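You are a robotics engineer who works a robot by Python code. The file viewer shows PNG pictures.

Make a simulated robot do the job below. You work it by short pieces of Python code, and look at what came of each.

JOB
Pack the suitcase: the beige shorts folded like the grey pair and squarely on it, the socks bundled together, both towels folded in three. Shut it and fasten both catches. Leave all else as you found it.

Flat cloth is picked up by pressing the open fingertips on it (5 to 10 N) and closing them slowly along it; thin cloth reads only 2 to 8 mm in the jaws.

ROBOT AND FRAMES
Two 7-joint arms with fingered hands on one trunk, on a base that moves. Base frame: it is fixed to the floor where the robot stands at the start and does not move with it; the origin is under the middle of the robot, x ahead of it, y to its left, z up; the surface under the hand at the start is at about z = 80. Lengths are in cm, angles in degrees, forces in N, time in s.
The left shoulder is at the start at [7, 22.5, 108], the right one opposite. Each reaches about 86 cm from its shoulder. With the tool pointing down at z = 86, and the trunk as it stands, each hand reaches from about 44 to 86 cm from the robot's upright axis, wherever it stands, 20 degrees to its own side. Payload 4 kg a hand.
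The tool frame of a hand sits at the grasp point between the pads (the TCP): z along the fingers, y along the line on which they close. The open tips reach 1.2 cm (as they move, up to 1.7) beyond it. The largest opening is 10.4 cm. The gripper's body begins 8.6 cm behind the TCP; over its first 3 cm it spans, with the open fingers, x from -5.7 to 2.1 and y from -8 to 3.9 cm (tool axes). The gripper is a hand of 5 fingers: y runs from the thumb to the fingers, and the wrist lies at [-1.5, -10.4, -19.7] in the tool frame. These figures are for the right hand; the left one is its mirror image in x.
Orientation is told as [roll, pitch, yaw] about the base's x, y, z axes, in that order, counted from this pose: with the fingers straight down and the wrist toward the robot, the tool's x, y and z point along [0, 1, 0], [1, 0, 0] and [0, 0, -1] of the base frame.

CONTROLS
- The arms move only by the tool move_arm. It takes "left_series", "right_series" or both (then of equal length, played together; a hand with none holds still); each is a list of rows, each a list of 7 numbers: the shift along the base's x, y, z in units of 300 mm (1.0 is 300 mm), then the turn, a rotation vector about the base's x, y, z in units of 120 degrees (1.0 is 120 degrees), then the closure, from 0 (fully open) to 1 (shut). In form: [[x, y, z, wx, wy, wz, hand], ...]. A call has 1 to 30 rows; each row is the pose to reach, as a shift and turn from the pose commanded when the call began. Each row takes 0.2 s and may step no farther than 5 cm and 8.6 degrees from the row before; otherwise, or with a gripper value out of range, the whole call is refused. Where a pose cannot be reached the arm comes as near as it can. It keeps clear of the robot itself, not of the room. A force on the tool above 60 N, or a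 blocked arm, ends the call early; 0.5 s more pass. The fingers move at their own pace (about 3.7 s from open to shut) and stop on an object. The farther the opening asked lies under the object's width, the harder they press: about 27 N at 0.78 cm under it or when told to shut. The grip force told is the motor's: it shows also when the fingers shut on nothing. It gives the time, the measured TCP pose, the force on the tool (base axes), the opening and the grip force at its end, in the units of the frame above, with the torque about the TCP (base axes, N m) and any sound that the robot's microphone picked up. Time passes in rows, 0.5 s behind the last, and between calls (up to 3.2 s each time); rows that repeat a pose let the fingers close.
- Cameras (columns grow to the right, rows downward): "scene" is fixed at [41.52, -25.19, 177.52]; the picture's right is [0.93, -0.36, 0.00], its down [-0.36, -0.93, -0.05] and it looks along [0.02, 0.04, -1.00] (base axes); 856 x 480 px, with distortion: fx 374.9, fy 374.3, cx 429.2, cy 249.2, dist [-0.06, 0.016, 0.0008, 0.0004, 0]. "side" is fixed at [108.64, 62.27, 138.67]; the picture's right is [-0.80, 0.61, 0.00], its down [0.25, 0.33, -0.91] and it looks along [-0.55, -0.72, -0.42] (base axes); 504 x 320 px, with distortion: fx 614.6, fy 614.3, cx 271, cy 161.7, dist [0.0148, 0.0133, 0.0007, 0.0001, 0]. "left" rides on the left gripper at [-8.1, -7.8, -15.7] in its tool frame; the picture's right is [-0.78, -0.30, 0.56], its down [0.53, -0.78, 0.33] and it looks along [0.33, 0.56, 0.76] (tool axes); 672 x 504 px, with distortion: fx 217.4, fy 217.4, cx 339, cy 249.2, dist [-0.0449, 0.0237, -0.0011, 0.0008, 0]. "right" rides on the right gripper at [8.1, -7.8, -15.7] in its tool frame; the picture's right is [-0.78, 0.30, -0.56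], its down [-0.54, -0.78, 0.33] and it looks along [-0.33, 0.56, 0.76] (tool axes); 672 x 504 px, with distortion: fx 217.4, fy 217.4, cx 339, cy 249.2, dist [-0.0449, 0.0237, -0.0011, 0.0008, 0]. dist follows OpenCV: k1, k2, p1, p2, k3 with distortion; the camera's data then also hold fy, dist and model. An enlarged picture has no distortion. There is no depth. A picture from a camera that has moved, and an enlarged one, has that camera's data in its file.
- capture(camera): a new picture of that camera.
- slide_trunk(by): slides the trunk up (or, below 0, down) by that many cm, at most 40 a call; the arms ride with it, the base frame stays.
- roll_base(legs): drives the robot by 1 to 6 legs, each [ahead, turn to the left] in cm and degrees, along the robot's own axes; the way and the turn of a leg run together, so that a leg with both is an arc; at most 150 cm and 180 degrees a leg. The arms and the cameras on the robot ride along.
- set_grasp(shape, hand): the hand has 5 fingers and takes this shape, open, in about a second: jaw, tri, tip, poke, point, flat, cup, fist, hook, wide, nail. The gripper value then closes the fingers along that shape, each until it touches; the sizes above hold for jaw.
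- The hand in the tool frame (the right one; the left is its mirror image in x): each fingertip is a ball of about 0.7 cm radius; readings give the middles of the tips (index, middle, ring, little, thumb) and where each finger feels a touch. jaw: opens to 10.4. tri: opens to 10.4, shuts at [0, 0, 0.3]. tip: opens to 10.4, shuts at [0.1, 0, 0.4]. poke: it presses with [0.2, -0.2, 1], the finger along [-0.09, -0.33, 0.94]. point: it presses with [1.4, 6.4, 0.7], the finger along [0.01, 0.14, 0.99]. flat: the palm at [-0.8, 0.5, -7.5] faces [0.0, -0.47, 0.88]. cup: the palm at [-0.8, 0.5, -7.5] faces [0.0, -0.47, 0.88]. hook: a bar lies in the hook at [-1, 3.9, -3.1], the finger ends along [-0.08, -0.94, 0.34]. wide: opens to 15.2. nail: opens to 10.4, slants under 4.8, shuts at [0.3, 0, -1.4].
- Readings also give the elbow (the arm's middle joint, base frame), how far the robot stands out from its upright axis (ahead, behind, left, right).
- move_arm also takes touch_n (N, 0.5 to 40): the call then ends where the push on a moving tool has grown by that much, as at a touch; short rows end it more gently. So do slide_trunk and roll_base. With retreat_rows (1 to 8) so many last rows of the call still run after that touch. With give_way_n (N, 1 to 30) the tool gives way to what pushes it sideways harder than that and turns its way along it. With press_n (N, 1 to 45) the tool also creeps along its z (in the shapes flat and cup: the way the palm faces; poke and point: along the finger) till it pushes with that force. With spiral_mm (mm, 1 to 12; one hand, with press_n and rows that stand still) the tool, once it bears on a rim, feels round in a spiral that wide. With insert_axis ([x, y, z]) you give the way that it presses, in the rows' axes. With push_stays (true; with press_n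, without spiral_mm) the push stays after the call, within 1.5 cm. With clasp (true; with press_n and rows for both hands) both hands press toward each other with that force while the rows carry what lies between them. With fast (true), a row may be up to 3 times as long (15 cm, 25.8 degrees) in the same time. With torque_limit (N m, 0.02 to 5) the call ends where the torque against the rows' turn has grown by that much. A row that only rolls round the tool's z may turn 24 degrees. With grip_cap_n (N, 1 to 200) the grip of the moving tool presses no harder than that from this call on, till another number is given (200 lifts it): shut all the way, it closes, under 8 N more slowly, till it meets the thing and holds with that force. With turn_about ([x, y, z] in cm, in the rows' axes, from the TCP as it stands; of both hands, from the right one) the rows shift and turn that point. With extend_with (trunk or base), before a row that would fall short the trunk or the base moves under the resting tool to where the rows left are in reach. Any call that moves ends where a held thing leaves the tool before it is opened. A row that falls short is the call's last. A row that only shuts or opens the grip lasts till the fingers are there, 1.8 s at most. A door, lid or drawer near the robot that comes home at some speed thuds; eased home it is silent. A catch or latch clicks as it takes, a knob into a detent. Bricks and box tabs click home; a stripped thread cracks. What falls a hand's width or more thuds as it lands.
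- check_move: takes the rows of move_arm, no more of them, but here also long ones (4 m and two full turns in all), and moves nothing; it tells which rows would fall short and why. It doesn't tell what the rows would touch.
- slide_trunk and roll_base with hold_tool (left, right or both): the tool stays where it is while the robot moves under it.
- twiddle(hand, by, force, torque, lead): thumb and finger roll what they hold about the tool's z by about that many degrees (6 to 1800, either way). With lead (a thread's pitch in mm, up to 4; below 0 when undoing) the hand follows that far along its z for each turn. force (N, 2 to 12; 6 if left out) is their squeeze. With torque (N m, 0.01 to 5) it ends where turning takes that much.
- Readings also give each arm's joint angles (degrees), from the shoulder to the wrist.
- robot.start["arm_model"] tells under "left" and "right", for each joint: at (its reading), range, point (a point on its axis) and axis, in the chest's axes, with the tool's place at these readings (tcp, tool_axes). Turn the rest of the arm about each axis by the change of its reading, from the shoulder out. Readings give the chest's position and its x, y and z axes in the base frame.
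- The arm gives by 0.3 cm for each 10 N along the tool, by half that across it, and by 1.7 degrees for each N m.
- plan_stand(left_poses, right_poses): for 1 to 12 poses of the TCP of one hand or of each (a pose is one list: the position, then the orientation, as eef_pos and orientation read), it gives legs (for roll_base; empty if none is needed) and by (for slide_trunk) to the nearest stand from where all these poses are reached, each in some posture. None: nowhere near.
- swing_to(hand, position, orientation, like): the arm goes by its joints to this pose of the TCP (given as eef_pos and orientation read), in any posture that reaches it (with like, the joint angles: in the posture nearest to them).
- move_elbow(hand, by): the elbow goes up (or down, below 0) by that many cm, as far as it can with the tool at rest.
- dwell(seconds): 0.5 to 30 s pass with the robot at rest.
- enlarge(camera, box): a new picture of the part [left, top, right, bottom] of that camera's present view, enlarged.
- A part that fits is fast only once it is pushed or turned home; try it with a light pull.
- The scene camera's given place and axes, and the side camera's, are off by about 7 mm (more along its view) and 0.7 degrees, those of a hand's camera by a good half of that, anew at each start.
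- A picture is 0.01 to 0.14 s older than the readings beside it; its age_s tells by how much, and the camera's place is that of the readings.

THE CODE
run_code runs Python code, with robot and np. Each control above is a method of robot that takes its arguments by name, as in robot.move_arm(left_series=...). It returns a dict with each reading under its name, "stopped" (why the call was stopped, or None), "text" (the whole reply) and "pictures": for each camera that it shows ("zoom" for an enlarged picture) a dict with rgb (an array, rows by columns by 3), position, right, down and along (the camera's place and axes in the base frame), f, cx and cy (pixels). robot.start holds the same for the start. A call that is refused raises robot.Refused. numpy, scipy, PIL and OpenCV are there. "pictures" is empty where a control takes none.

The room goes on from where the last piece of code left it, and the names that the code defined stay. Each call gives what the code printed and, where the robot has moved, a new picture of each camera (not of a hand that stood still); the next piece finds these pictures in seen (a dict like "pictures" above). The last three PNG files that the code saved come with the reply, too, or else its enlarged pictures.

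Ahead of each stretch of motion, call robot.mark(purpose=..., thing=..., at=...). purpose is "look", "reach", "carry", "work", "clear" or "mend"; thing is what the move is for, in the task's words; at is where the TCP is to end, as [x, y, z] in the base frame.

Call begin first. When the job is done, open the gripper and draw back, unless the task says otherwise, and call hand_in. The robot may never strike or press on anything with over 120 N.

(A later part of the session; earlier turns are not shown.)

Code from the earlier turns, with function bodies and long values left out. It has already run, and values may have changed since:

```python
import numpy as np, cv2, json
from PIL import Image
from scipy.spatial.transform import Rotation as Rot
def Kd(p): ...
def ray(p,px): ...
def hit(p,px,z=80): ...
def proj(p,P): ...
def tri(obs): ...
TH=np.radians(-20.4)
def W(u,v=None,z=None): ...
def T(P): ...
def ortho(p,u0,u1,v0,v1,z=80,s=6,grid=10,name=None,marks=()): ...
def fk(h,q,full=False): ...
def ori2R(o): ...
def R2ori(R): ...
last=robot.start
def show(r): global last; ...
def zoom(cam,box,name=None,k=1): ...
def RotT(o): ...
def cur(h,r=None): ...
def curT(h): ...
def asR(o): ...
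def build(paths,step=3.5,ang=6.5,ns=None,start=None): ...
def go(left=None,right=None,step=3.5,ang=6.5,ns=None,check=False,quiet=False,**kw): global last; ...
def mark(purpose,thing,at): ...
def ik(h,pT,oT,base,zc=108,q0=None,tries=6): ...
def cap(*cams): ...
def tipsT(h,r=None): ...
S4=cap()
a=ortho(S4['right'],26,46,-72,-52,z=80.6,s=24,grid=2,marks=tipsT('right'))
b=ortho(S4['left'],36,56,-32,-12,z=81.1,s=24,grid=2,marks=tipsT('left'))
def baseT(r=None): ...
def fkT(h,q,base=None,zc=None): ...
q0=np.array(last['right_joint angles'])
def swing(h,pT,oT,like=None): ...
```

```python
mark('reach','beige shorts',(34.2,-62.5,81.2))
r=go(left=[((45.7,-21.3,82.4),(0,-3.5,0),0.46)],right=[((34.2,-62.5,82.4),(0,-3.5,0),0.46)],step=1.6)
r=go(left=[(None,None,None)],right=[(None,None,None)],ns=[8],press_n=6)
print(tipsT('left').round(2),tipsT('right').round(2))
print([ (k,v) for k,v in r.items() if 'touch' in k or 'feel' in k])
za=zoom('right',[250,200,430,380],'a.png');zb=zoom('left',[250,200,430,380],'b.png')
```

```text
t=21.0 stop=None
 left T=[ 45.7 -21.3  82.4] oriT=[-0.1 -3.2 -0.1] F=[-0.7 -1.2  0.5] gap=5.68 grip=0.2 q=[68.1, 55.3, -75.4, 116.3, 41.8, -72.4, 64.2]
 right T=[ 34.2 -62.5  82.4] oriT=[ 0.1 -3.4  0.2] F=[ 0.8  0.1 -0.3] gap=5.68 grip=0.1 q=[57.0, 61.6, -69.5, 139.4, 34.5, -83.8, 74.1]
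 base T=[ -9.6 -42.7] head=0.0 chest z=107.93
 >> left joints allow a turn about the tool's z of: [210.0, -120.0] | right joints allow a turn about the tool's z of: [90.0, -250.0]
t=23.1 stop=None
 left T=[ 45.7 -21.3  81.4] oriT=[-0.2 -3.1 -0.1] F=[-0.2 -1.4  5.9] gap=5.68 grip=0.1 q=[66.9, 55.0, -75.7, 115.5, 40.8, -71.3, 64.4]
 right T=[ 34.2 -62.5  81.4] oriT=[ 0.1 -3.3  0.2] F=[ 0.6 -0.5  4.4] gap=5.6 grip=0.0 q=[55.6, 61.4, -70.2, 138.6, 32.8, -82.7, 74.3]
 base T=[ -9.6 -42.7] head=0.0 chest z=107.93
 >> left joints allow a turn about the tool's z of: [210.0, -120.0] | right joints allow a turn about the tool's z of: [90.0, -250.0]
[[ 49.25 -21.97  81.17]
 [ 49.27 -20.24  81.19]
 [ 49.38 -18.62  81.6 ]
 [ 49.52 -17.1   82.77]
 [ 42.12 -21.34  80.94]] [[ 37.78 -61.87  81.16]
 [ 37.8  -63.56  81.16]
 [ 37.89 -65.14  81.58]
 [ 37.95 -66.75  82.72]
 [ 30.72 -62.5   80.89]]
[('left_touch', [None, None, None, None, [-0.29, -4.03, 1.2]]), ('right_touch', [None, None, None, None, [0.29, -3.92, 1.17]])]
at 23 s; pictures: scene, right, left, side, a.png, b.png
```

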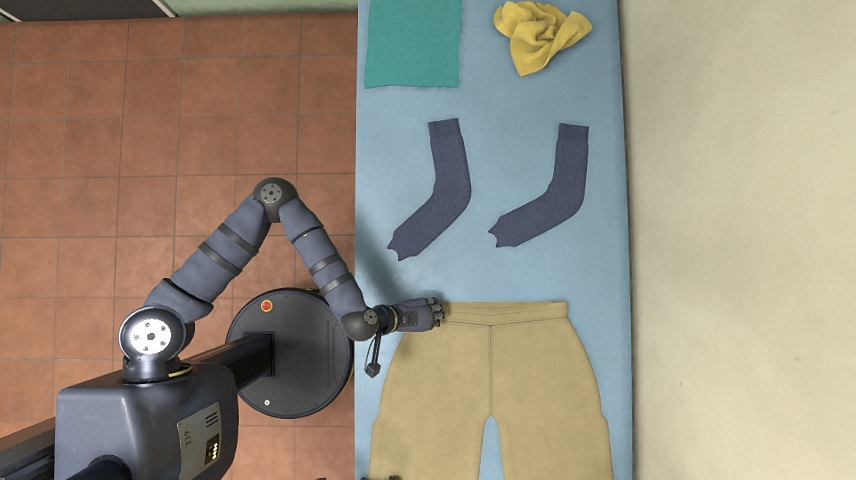

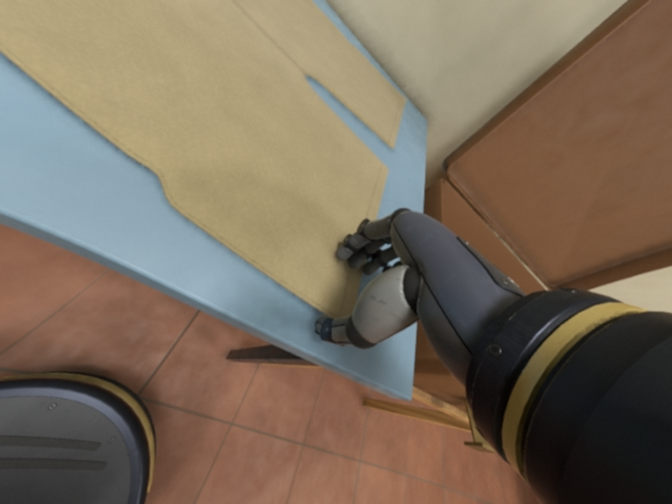

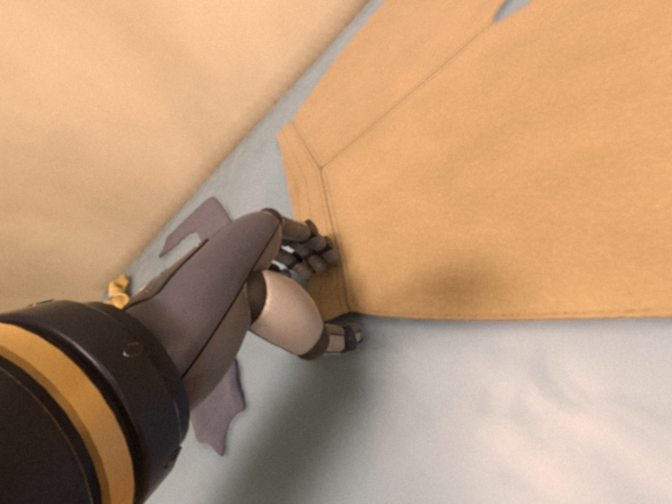

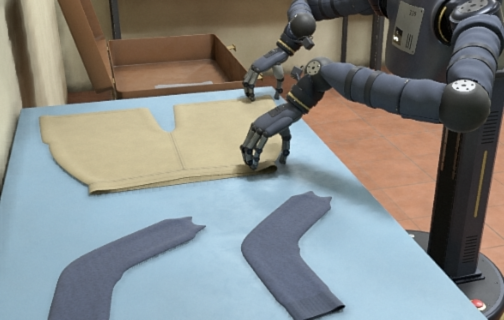

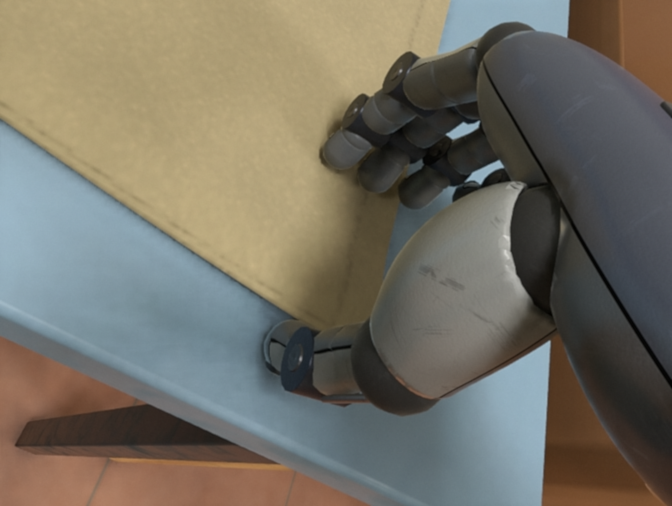

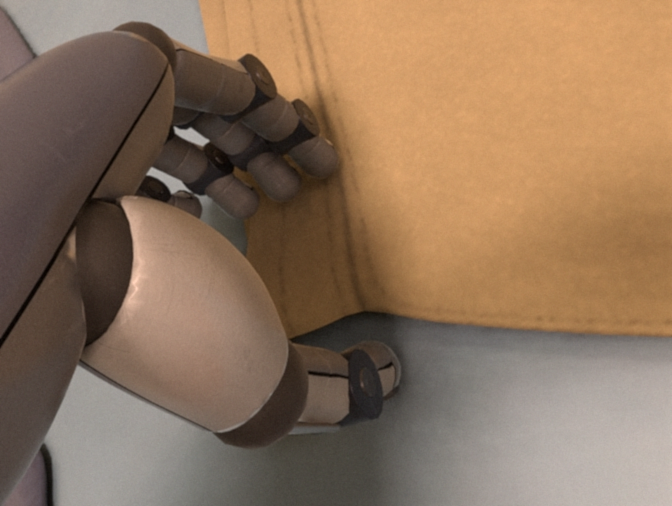

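```python
mark('reach','beige shorts',(34.2,-62.5,81.2))
r=go(left=[(None,(0,-1,0),None),(None,None,1.0),(None,None,1.0)],right=[(None,(0,-1,0),None),(None,None,1.0),(None,None,1.0)],ns=[3,12,3],press_n=7)
print(tipsT('left').round(2),tipsT('right').round(2))
print([ (k,v) for k,v in r.items() if 'touch' in k or 'feel' in k])
za=zoom('right',[250,200,430,380],'a.png');zb=zoom('left',[250,200,430,380],'b.png');zc_=zoom('side',[200,70,320,190],'c.png',1.5)
```

```text
t=30.0 stop=None
 left T=[ 45.8 -21.5  81.4] oriT=[-0.1 -1.9  0.1] F=[ 0.  -3.5  7. ] gap=0.88 grip=26.5 q=[67.2, 54.3, -75.5, 114.6, 42.1, -72.2, 63.8]
 right T=[ 34.3 -62.4  81.4] oriT=[ 0.4 -2.   0.3] F=[2.9 1.3 7.2] gap=0.6 grip=26.6 q=[56.0, 61.0, -69.7, 137.7, 34.9, -82.7, 73.4]
 base T=[ -9.6 -42.7] head=0.0 chest z=107.93
 >> left joints allow a turn about the tool's z of: [210.0, -120.0] | right joints allow a turn about the tool's z of: [90.0, -240.0]
[[ 47.08 -21.73  81.1 ]
 [ 46.98 -20.3   81.15]
 [ 46.51 -18.77  81.38]
 [ 46.58 -17.12  82.61]
 [ 45.64 -21.54  81.46]] [[ 35.43 -61.7   81.09]
 [ 35.35 -63.57  81.  ]
 [ 34.9  -65.15  81.25]
 [ 34.96 -66.7   82.57]
 [ 34.28 -62.44  81.52]]
[]
at 31 s; pictures: scene, right, left, side, a.png, b.png, c.png
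```

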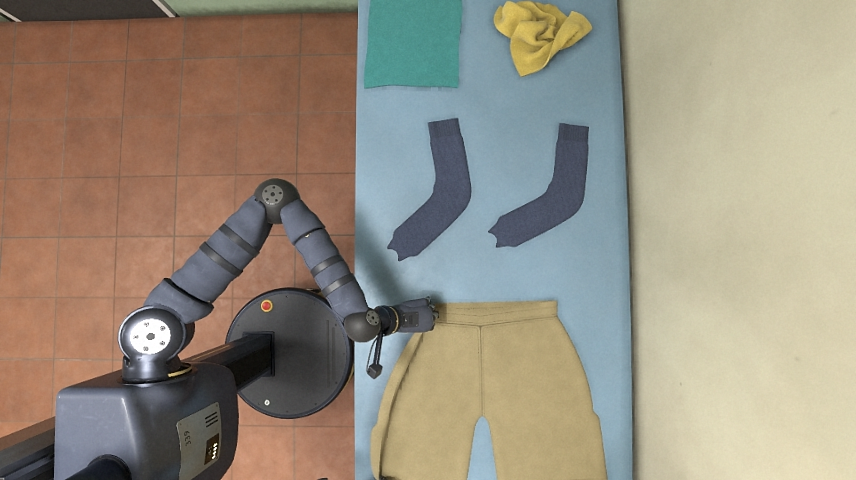

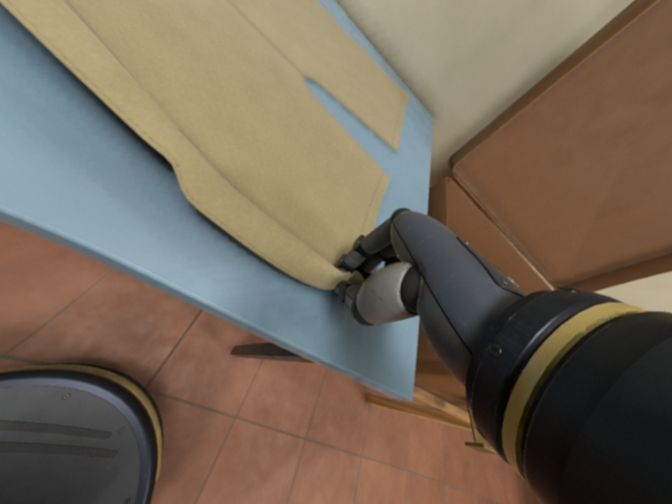

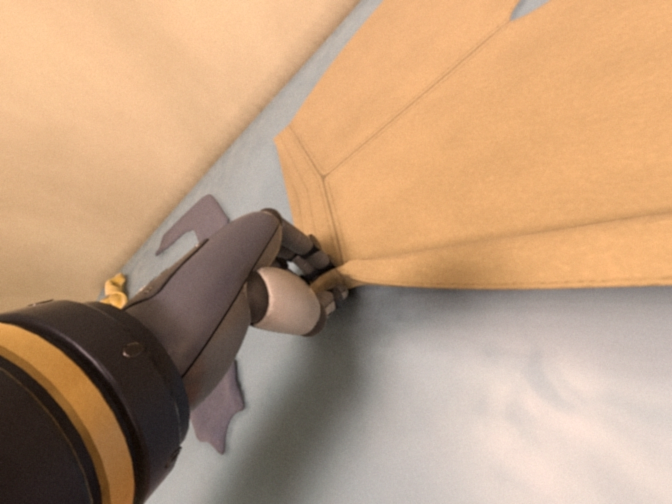

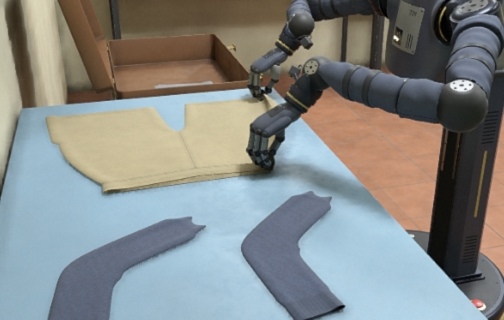

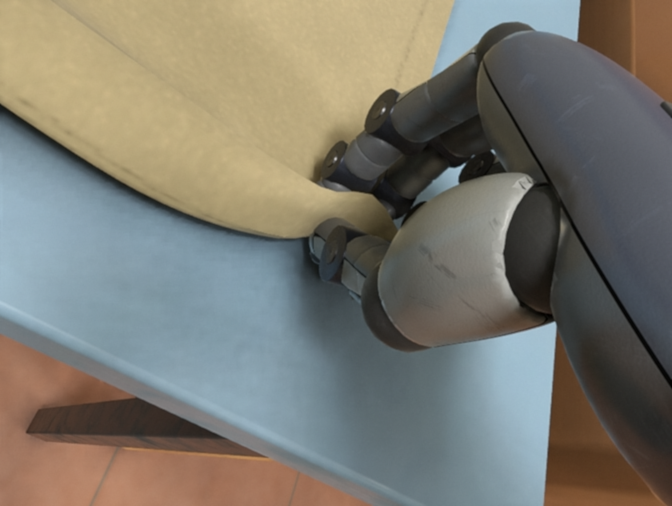

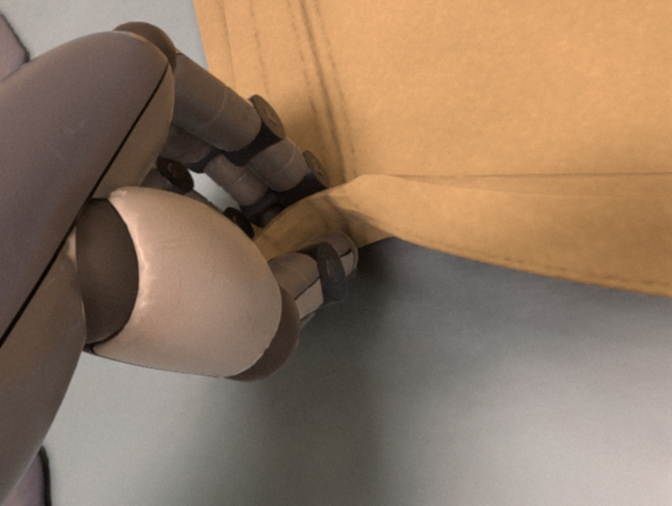

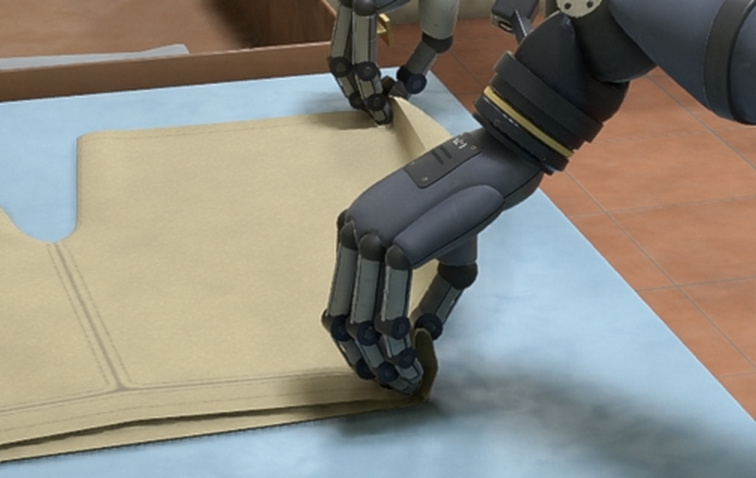

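```python
mark('work','beige shorts',(14.5,-62.4,86))
r=go(left=[((45.8,-21.5,85),(0,0,0),1)],right=[((34.4,-62.4,86),(0,0,0),1)],step=1.5)
r=show(robot.roll_base(legs=[[-20,0]]))
S5=cap('scene');ortho(S5['scene'],5,100,-66,0,z=80.3,s=9,grid=5,name='a.png')
```

```text
t=32.1 stop=None
 left T=[ 45.8 -21.4  84.6] oriT=[ 0.1  0.5 -0.1] F=[ 0.1 -2.1 -1.5] gap=0.64 grip=27.2 q=[71.0, 53.8, -73.0, 114.1, 49.1, -76.8, 60.3]
 right T=[ 34.4 -62.4  85.5] oriT=[-0.5  0.6 -0.1] F=[1.3 0.5 0.5] gap=0.24 grip=26.8 q=[62.0, 59.4, -65.1, 137.7, 45.8, -89.7, 71.1]
 base T=[ -9.6 -42.7] head=0.0 chest z=107.92
 >> left joints allow a turn about the tool's z of: [210.0, -120.0] | right joints allow a turn about the tool's z of: [90.0, -240.0]
t=34.3 stop=None
 left T=[ 26.1 -21.4  84.5] oriT=[ 0.1  0.6 -0.1] F=[-1.3 -3.8 -0.6] gap=0.12 grip=26.8 q=[71.0, 53.7, -73.1, 114.0, 49.0, -76.7, 60.3]
 right T=[ 14.6 -62.4  85.5] oriT=[-0.5  0.9 -0.2] F=[ 1.2  1.7 -0.2] gap=0.24 grip=26.9 q=[62.2, 59.3, -65.0, 137.5, 46.2, -89.8, 70.9]
 base T=[-29.5 -42.5] head=-0.3 chest z=107.93
at 35 s; pictures: scene, right, left, side, a.png
```

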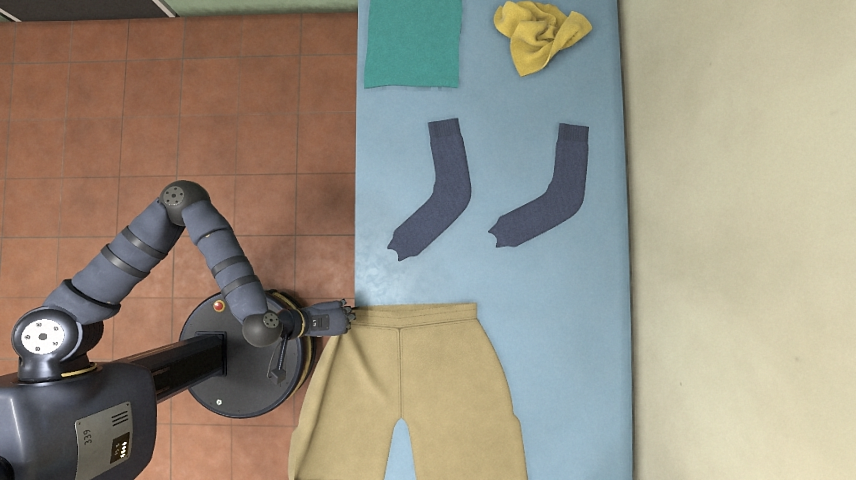

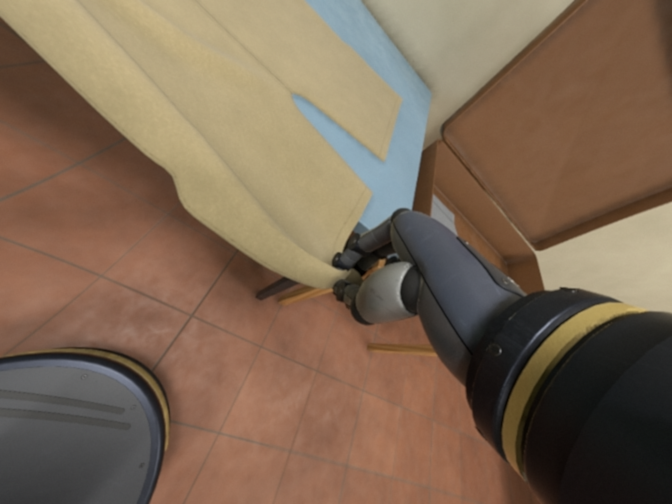

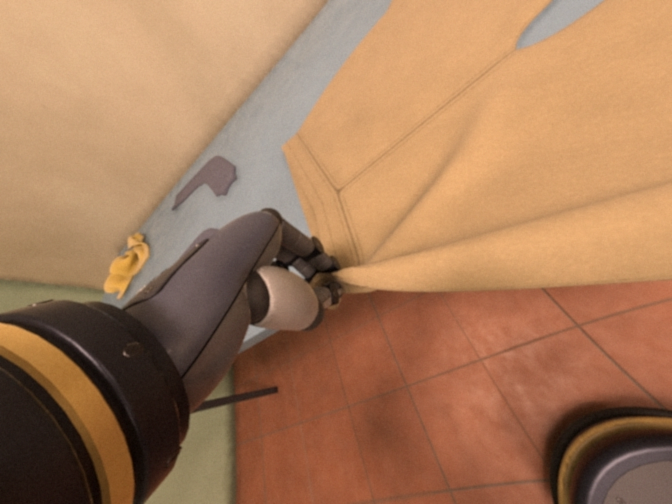

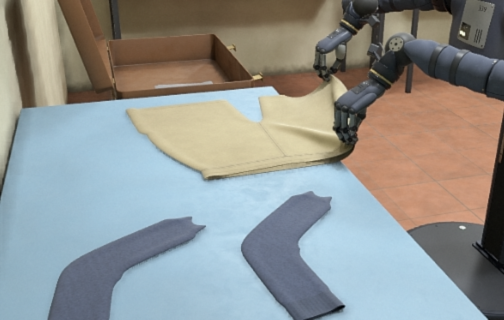

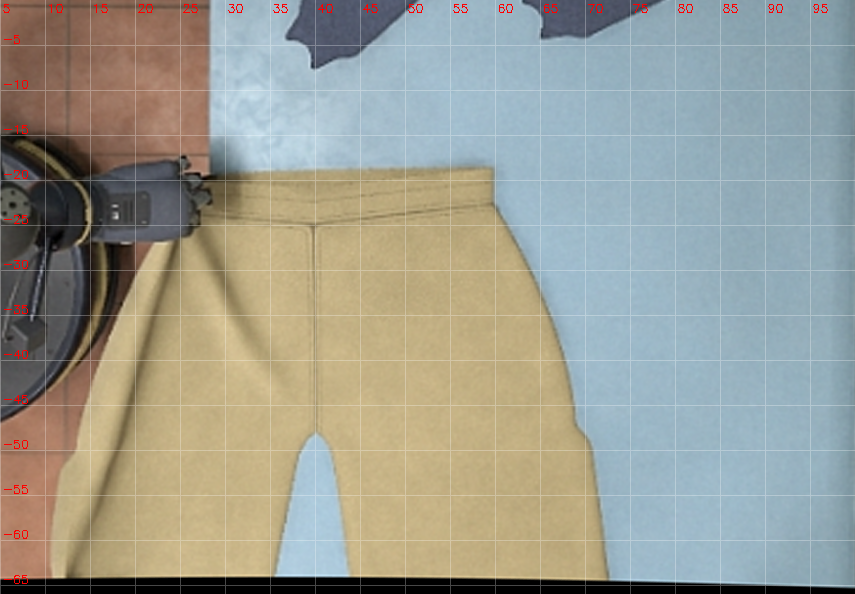

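```python
mark('work','beige shorts',(66,-62.4,84))
def arc(cu,r,a,v,z0=81): return (cu-r*np.cos(np.radians(a)),v,z0+r*np.sin(np.radians(a)))
Lp=[(arc(40,14.0,30,-21.5),(0,0,0),1),(arc(40,13.5,48,-21.5),(0,0,0),1),((34.5,-21.5,92.5),(0,0,0),1)]
Rp=[(arc(40,25.3,28,-62.4),(0,0,0),1),(arc(40,24.5,47,-62.4),(0,0,0),1),((31,-62.4,102.5),(0,0,0),1)]
c=go(left=Lp,right=Rp,step=2.5,check=True)
assert 'every row' in c['text']
r=go(left=Lp,right=Rp,step=2.5)
r=show(robot.roll_base(legs=[[15,0]]))
```

```text
12 rows: every row is in reach
left fingertips at the last pose, as now bent (base frame): [[25.8, -33.0, 92.0], [26.1, -31.3, 92.1], [26.0, -29.7, 92.5], [26.7, -28.4, 93.7], [25.1, -32.1, 92.6]]
right fingertips at the last pose, as now bent (base frame): [[8.5, -68.9, 102.1], [8.0, -70.7, 102.0], [6.7, -71.9, 102.4], [6.2, -73.5, 103.7], [7.2, -69.5, 102.6]]
t=37.4 stop=None
 left T=[ 34.4 -21.5  92.5] oriT=[ 0.   0.1 -0.2] F=[-1.  -2.4 -0.8] gap=0.16 grip=26.6 q=[80.3, 43.6, -68.6, 94.3, 56.6, -79.9, 47.4]
 right T=[ 30.9 -62.3 102.5] oriT=[-0.1  0.  -0.2] F=[-0.3  0.9 -0.1] gap=0.24 grip=27.4 q=[85.6, 40.2, -58.0, 97.4, 60.1, -95.9, 46.8]
 base T=[-29.5 -42.5] head=-0.3 chest z=108.03
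 >> left joints allow a turn about the tool's z of: [120.0, -130.0] | right joints allow a turn about the tool's z of: [120.0, -120.0]
t=39.4 stop=None
 left T=[ 49.3 -22.   92.6] oriT=[ 0.1 -0.  -0.5] F=[-0.5 -2.7  0.2] gap=0.16 grip=26.7 q=[80.2, 43.5, -68.7, 94.3, 56.5, -79.9, 47.5]
 right T=[ 45.6 -62.8 102.6] oriT=[-0.1 -0.2 -0.5] F=[1.5 1.5 0.5] gap=0.24 grip=27.4 q=[85.6, 40.2, -58.0, 97.6, 59.9, -95.7, 46.9]
 base T=[-14.6 -43. ] head=-0.6 chest z=108.03
at 40 s; pictures: scene, right, left, side
```

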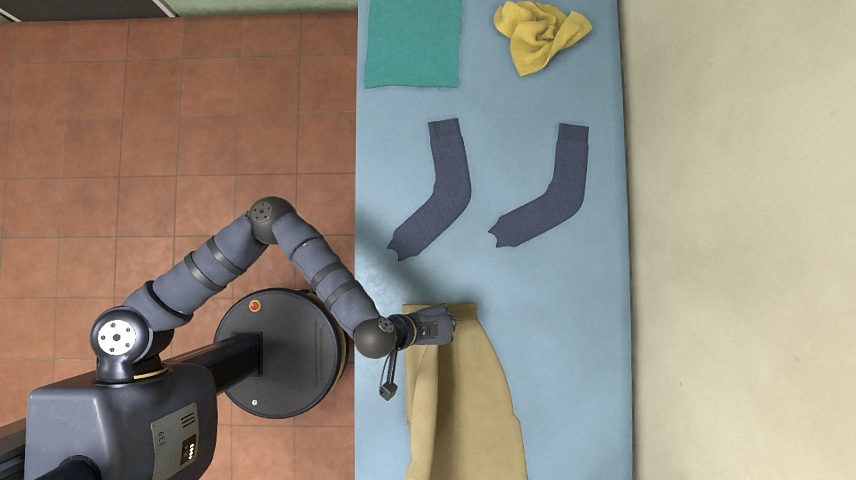

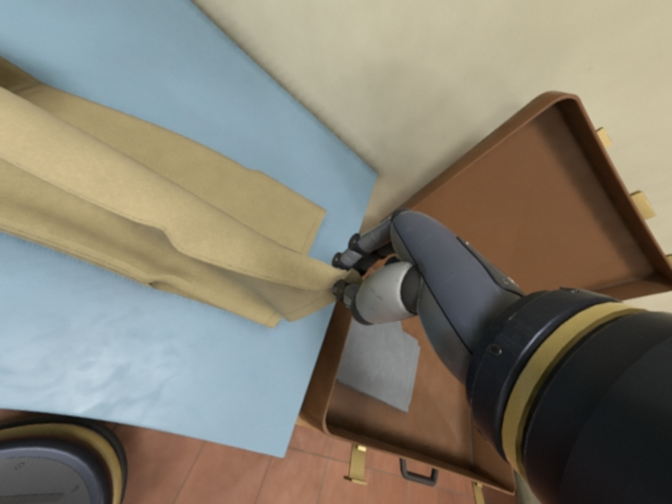

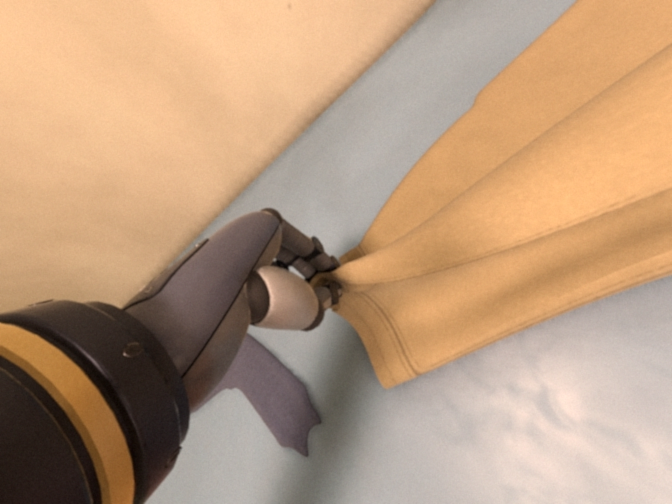

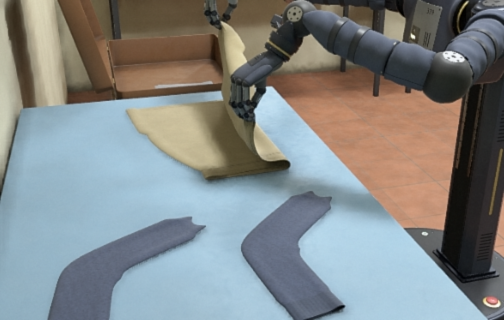

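```python
Lp=[((51.3,-21.6,90.3),(0,15,0),1)];Rp=[((57,-62.4,98.5),(0,10,0),1)]
c=go(left=Lp,right=Rp,step=2.5,check=True)
assert 'every row' in c['text']
r=go(left=Lp,right=Rp,step=2.5)
r=show(robot.roll_base(legs=[[15,0]],hold_tool='both'))
Lp=[((53.6,-21.6,86.5),(0,35,0),1)];Rp=[((62,-62.4,93),(0,23,0),1),((64.6,-62.4,87.5),(0,35,0),1)]
Lp=[((52.7,-21.6,88.4),(0,25,0),1)]+Lp
c=go(left=Lp,right=Rp,step=2,check=True)
if 'every row' in c['text']: r=go(left=Lp,right=Rp,step=2)
S6=cap('scene');ortho(S6['scene'],25,85,-66,-10,z=80.5,s=12,grid=5,name='a.png')
```

```text
5 rows: every row is in reach
left fingertips at the last pose, as now bent (base frame): [[41.4, -38.9, 89.5], [41.8, -37.2, 89.7], [41.8, -35.7, 90.2], [42.8, -34.5, 91.3], [40.9, -38.1, 90.3]]
right fingertips at the last pose, as now bent (base frame): [[32.8, -77.9, 97.9], [32.4, -79.8, 97.8], [31.1, -81.0, 98.3], [30.9, -82.6, 99.6], [31.7, -78.6, 98.6]]
t=42.6 stop=None
 left T=[ 51.3 -21.7  90.3] oriT=[-0.  15.1 -0.1] F=[-0.6 -0.7 -0.3] gap=0.12 grip=26.6 q=[82.4, 33.9, -69.2, 72.8, 65.9, -86.1, 35.7]
 right T=[ 57.1 -62.4  98.5] oriT=[ 0.  10.   0.2] F=[ 0.6 -0.8 -1.3] gap=0.24 grip=27.4 q=[89.4, 20.8, -61.2, 52.6, 59.2, -87.6, 25.1]
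 base T=[-14.6 -43. ] head=-0.6 chest z=108.03
 >> left joints allow a turn about the tool's z of: [70.0, -90.0] | right joints allow a turn about the tool's z of: [60.0, -50.0]
t=46.4 stop=None
 left T=[ 51.5 -21.7  90.3] oriT=[ 0.  15.  -0.1] F=[-0.5 -2.1 -0.8] gap=0.12 grip=26.9 q=[77.2, 52.3, -66.6, 112.5, 69.0, -93.2, 55.8]
 right T=[ 57.2 -62.4  98.4] oriT=[0.  9.9 0.1] F=[ 0.4  1.  -2. ] gap=0.24 grip=27.5 q=[81.7, 40.2, -57.4, 99.3, 65.1, -100.9, 48.3]
 base T=[  0.8 -42.7] head=-0.4 chest z=108.01
8 rows: every row is in reach
left fingertips at the last pose, as now bent (base frame): [[43.2, -39.6, 85.4], [43.7, -37.9, 85.7], [43.9, -36.5, 86.3], [45.2, -35.4, 87.2], [43.1, -38.9, 86.4]]
right fingertips at the last pose, as now bent (base frame): [[39.6, -80.5, 86.6], [39.1, -82.3, 86.4], [38.1, -83.6, 87.2], [38.3, -85.4, 88.2], [38.8, -81.3, 87.6]]
t=48.7 stop=None
 left T=[ 53.7 -21.6  86.5] oriT=[-0.  35.1 -0.1] F=[ 0.8 -1.5  1. ] gap=0.12 grip=27.9 q=[76.9, 41.8, -69.3, 88.9, 78.4, -100.1, 44.5]
 right T=[ 64.6 -62.4  87.4] oriT=[ 0.2 34.7  0.4] F=[ 1.2  0.9 -0.3] gap=0.24 grip=27.3 q=[81.2, 19.7, -63.7, 49.5, 67.4, -99.6, 24.6]
 base T=[  0.8 -42.7] head=-0.4 chest z=108.01
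 >> left joints allow a turn about the tool's z of: [100.0, -100.0] | right joints allow a turn about the tool's z of: [60.0, -50.0]
at 49 s; pictures: scene, right, left, side, a.png
```

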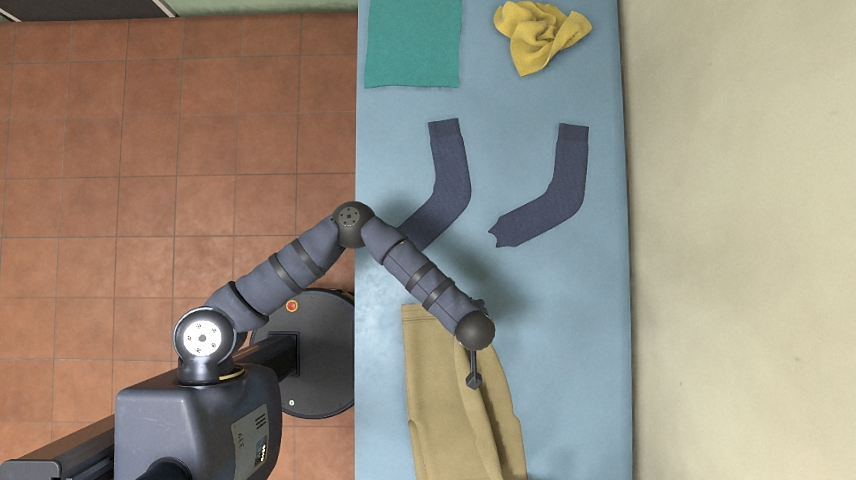

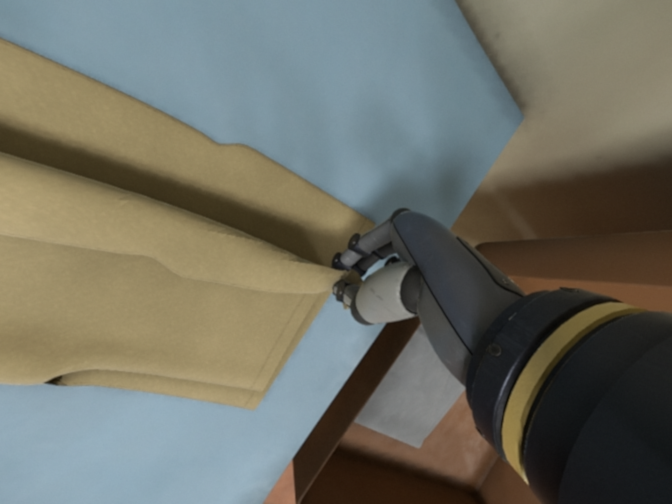

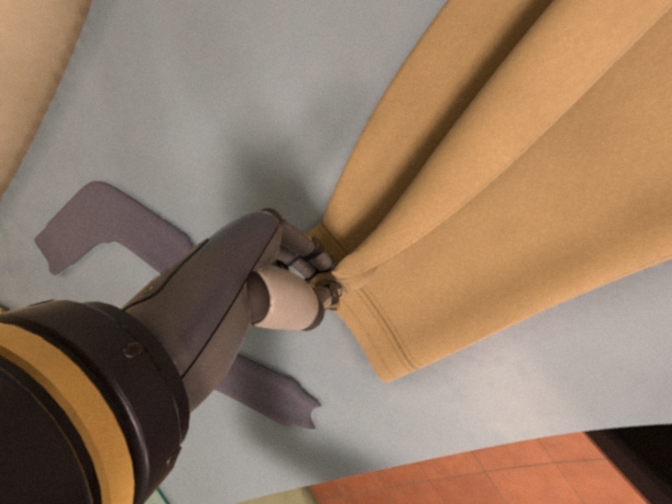

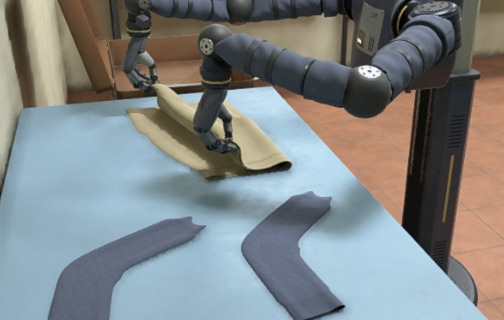

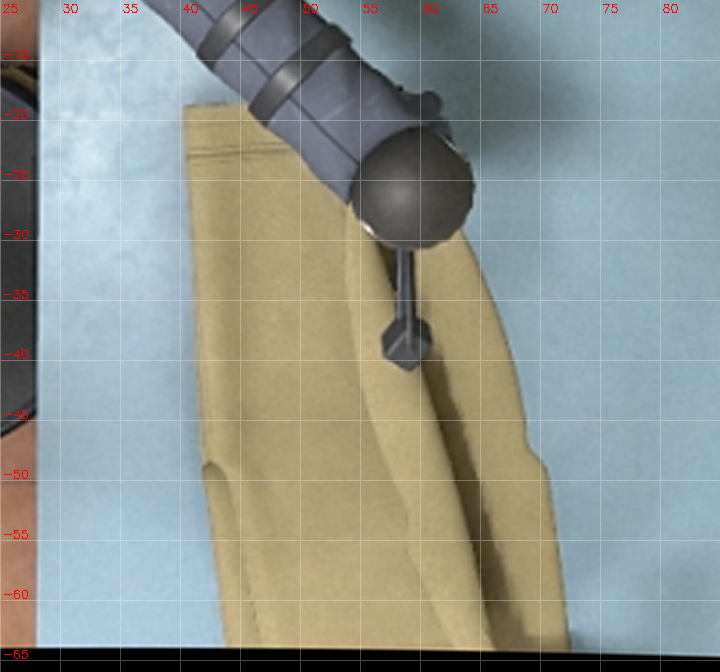

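```python
S6=cap()
a=ortho(S6['right'],35,80,-72,-35,z=80.7,s=14,grid=5,name='a.png')
b=ortho(S6['left'],35,80,-45,-12,z=80.7,s=14,grid=5,name='b.png')
zc_=zoom('side',[110,60,310,200],'c.png',2)
```

```text
at 50 s; pictures: a.png, b.png, c.png
```

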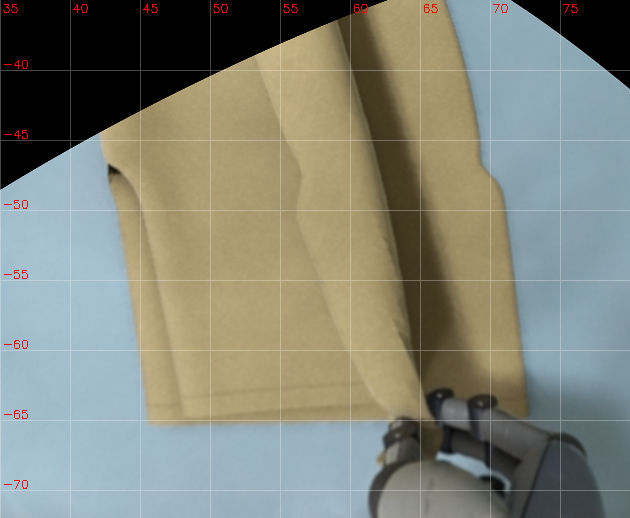

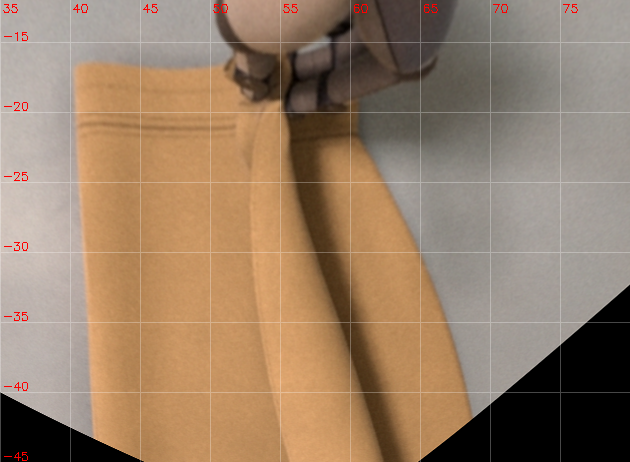

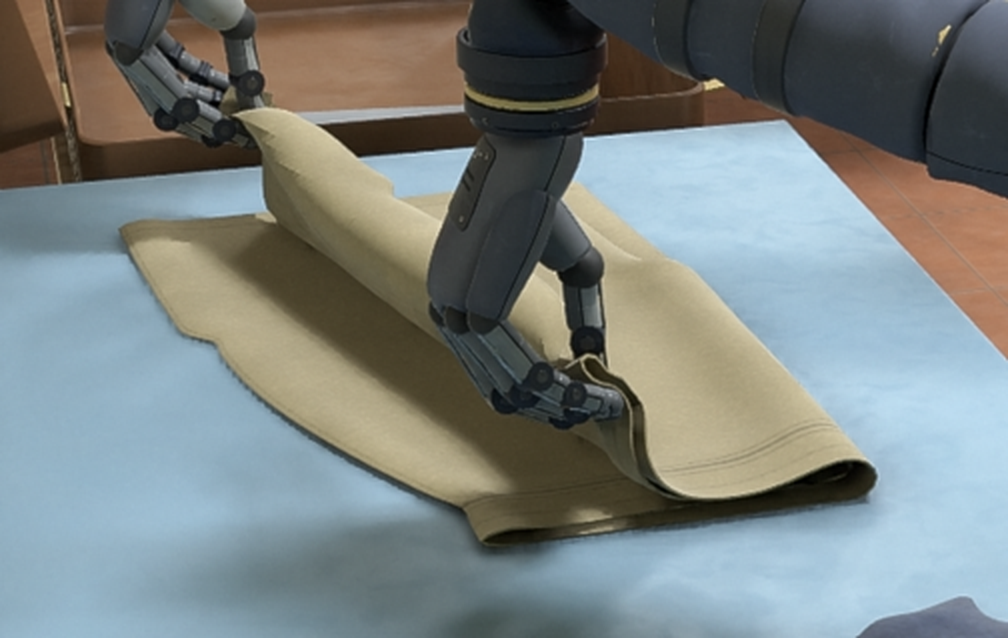

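```python
mark('work','beige shorts',(67,-62.4,85.3))
Lp=[((55.3,-21.6,85.2),(0,35,0),1),(None,None,0.6),(None,None,0.6)];Rp=[((66.8,-62.4,85.4),(0,34,0),1),(None,None,0.6),(None,None,0.6)]
c=go(left=Lp,right=Rp,step=1.5,check=True)
if 'every row' in c['text']: r=go(left=Lp,right=Rp,step=1.5,ns=[3,4,2])
zc_=zoom('side',[110,60,310,200],'c.png',2)
```

```text
5 rows: every row is in reach
left fingertips at the last pose, as now bent (base frame): [[44.9, -40.1, 84.1], [45.2, -38.4, 84.4], [45.4, -37.0, 85.0], [46.7, -35.9, 85.9], [44.6, -39.4, 85.1]]
right fingertips at the last pose, as now bent (base frame): [[41.7, -81.2, 84.6], [41.2, -83.1, 84.4], [40.2, -84.4, 85.2], [40.4, -86.2, 86.2], [40.8, -82.1, 85.6]]
t=53.2 stop=None
 left T=[ 55.3 -21.5  85.2] oriT=[-0.  35.  -0.1] F=[-1.  -1.3  1.2] gap=4.12 grip=0.0 q=[76.3, 39.8, -69.9, 84.4, 76.9, -98.5, 42.0]
 right T=[ 66.8 -62.5  85.4] oriT=[-0.4 34.2 -0.5] F=[ 0.5 -0.4 -0.1] gap=4.2 grip=0.0 q=[82.0, 14.5, -64.6, 37.6, 65.4, -95.1, 19.2]
 base T=[  0.8 -42.7] head=-0.4 chest z=108.01
 >> left joints allow a turn about the tool's z of: [100.0, -100.0] | right joints allow a turn about the tool's z of: [40.0, -30.0]
at 53 s; pictures: scene, right, left, side, c.png
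```

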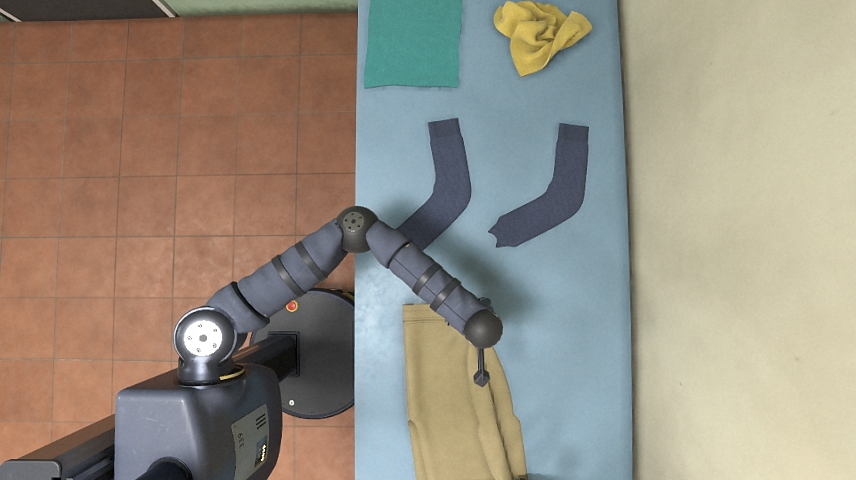

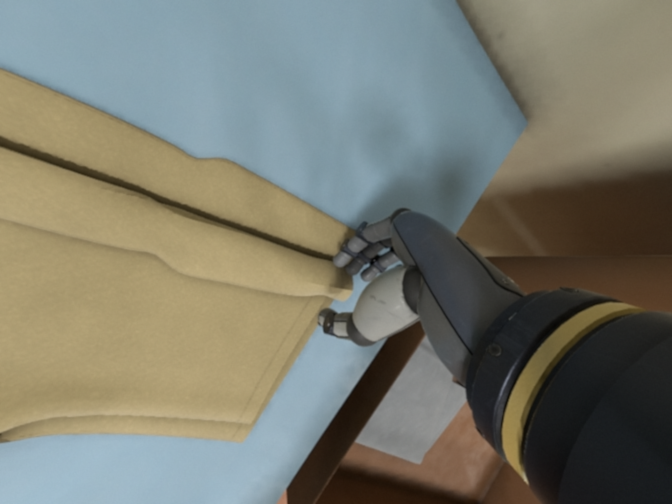

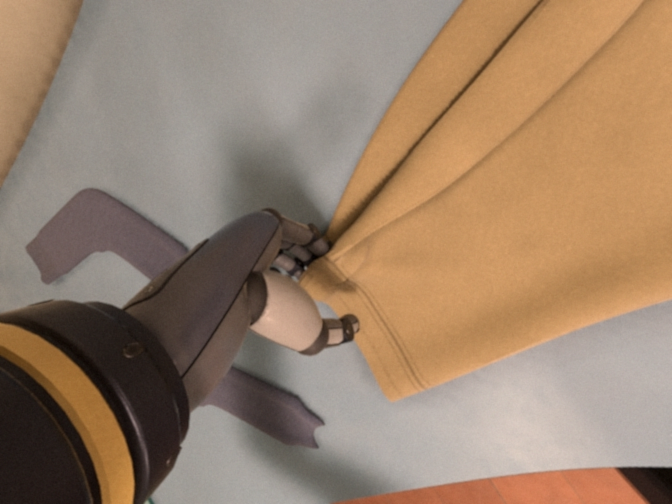

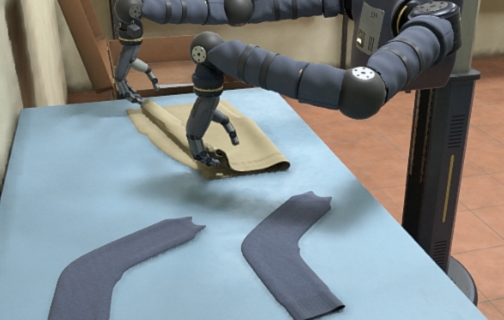

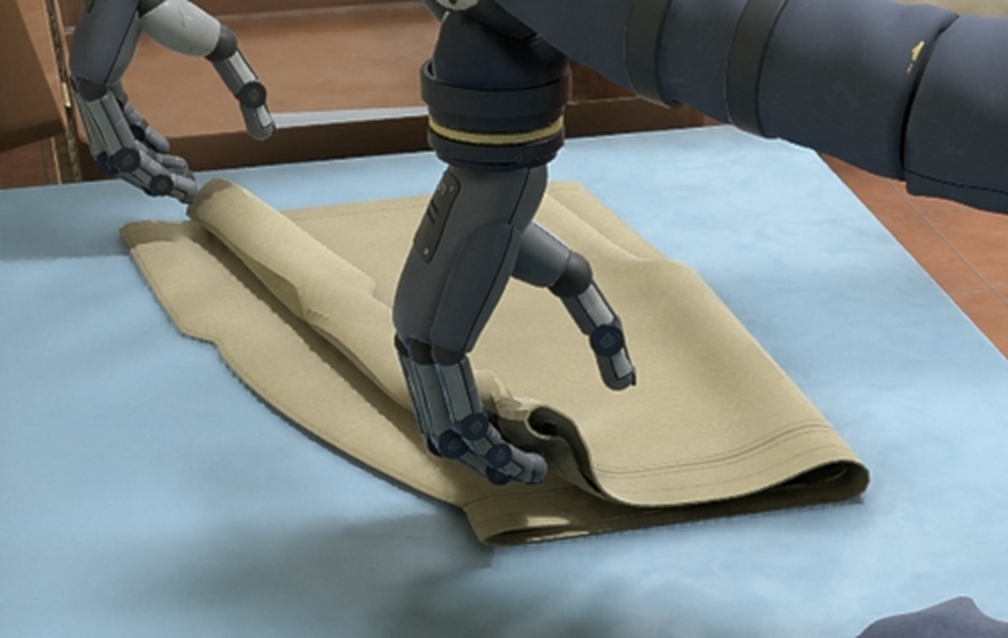

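```python
mark('clear','beige shorts',(71,-62.4,86))
Lp=[((59.5,-21.6,86),(0,14,0),0.3)];Rp=[((70.5,-62.4,86),(0,14,0),0.3)]
c=go(left=Lp,right=Rp,step=1.5,check=True)
if 'every row' in c['text']: r=go(left=Lp,right=Rp,step=1.5,ns=[6])
zc_=zoom('side',[110,60,310,200],'c.png',2)
```

```text
4 rows: every row is in reach
left fingertips at the last pose, as now bent (base frame): [[50.4, -42.5, 85.0], [51.1, -40.8, 85.0], [51.7, -39.4, 85.4], [52.7, -38.1, 86.5], [45.6, -40.1, 86.4]]
right fingertips at the last pose, as now bent (base frame): [[47.0, -83.4, 85.0], [46.4, -85.0, 85.0], [46.0, -86.5, 85.3], [45.9, -88.2, 86.5], [41.6, -82.1, 86.5]]
t=55.1 stop=None
 left T=[ 59.5 -21.6  86. ] oriT=[-0.1 13.8  0.2] F=[ 0.1 -0.5  0.1] gap=7.44 grip=0.0 q=[74.5, 44.5, -68.7, 95.0, 62.7, -85.3, 47.3]
 right T=[ 70.5 -62.3  86. ] oriT=[ 0.2 14.  -0.1] F=[0.5 0.2 1. ] gap=7.04 grip=0.1 q=[78.2, 24.2, -65.3, 59.0, 59.0, -80.8, 29.9]
 base T=[  0.8 -42.7] head=-0.4 chest z=108.02
 >> left joints allow a turn about the tool's z of: [120.0, -120.0] | right joints allow a turn about the tool's z of: [60.0, -50.0]
at 55 s; pictures: scene, right, left, side, c.png
```

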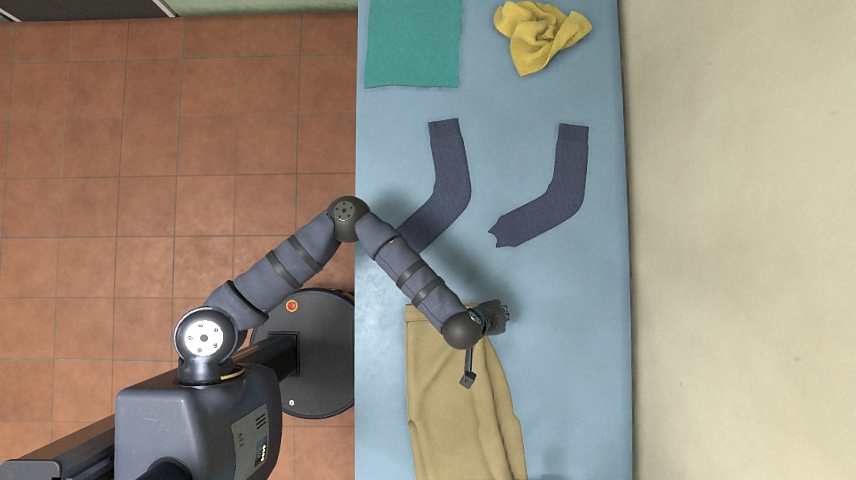

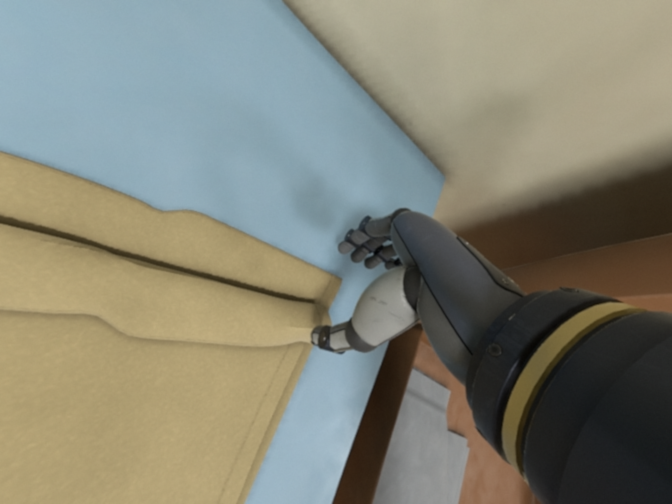

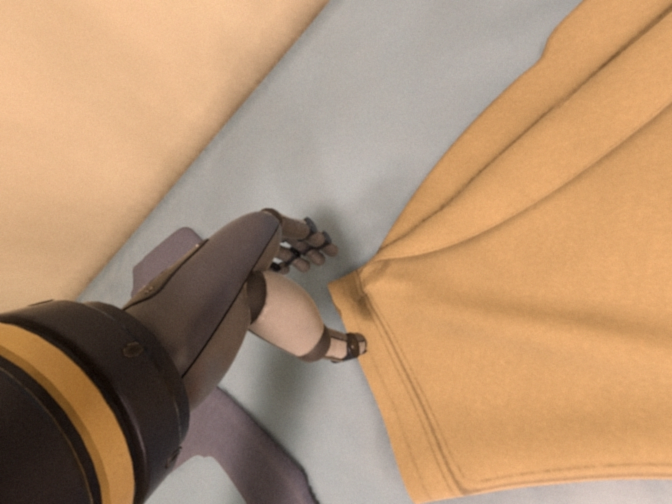

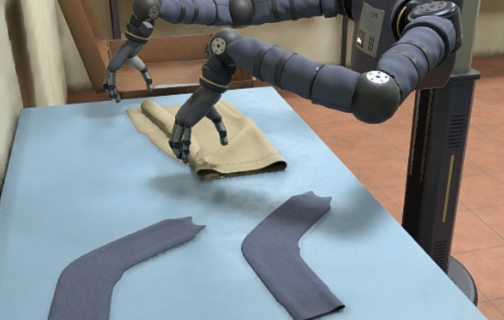

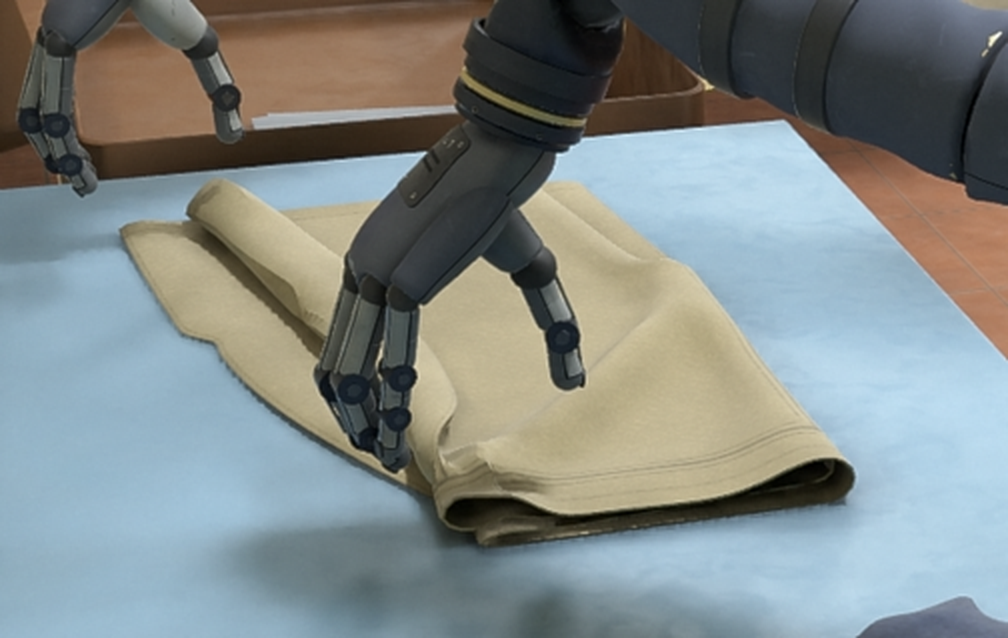

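```python
S7=cap()
a=ortho(S7['right'],40,80,-70,-15,z=81.5,s=12,grid=5,marks=tipsT('right'))
b=ortho(S7['left'],40,80,-70,-15,z=81.5,s=12,grid=5,marks=tipsT('left'))
c=ortho(S7['scene'],40,80,-70,-15,z=81.5,s=12,grid=5)
Image.fromarray(np.hstack([a,b,c])).save('a.png')
za=zoom('right',[150,220,390,400],'b.png',1.4)
```

```text
at 55 s; pictures: a.png, b.png
```

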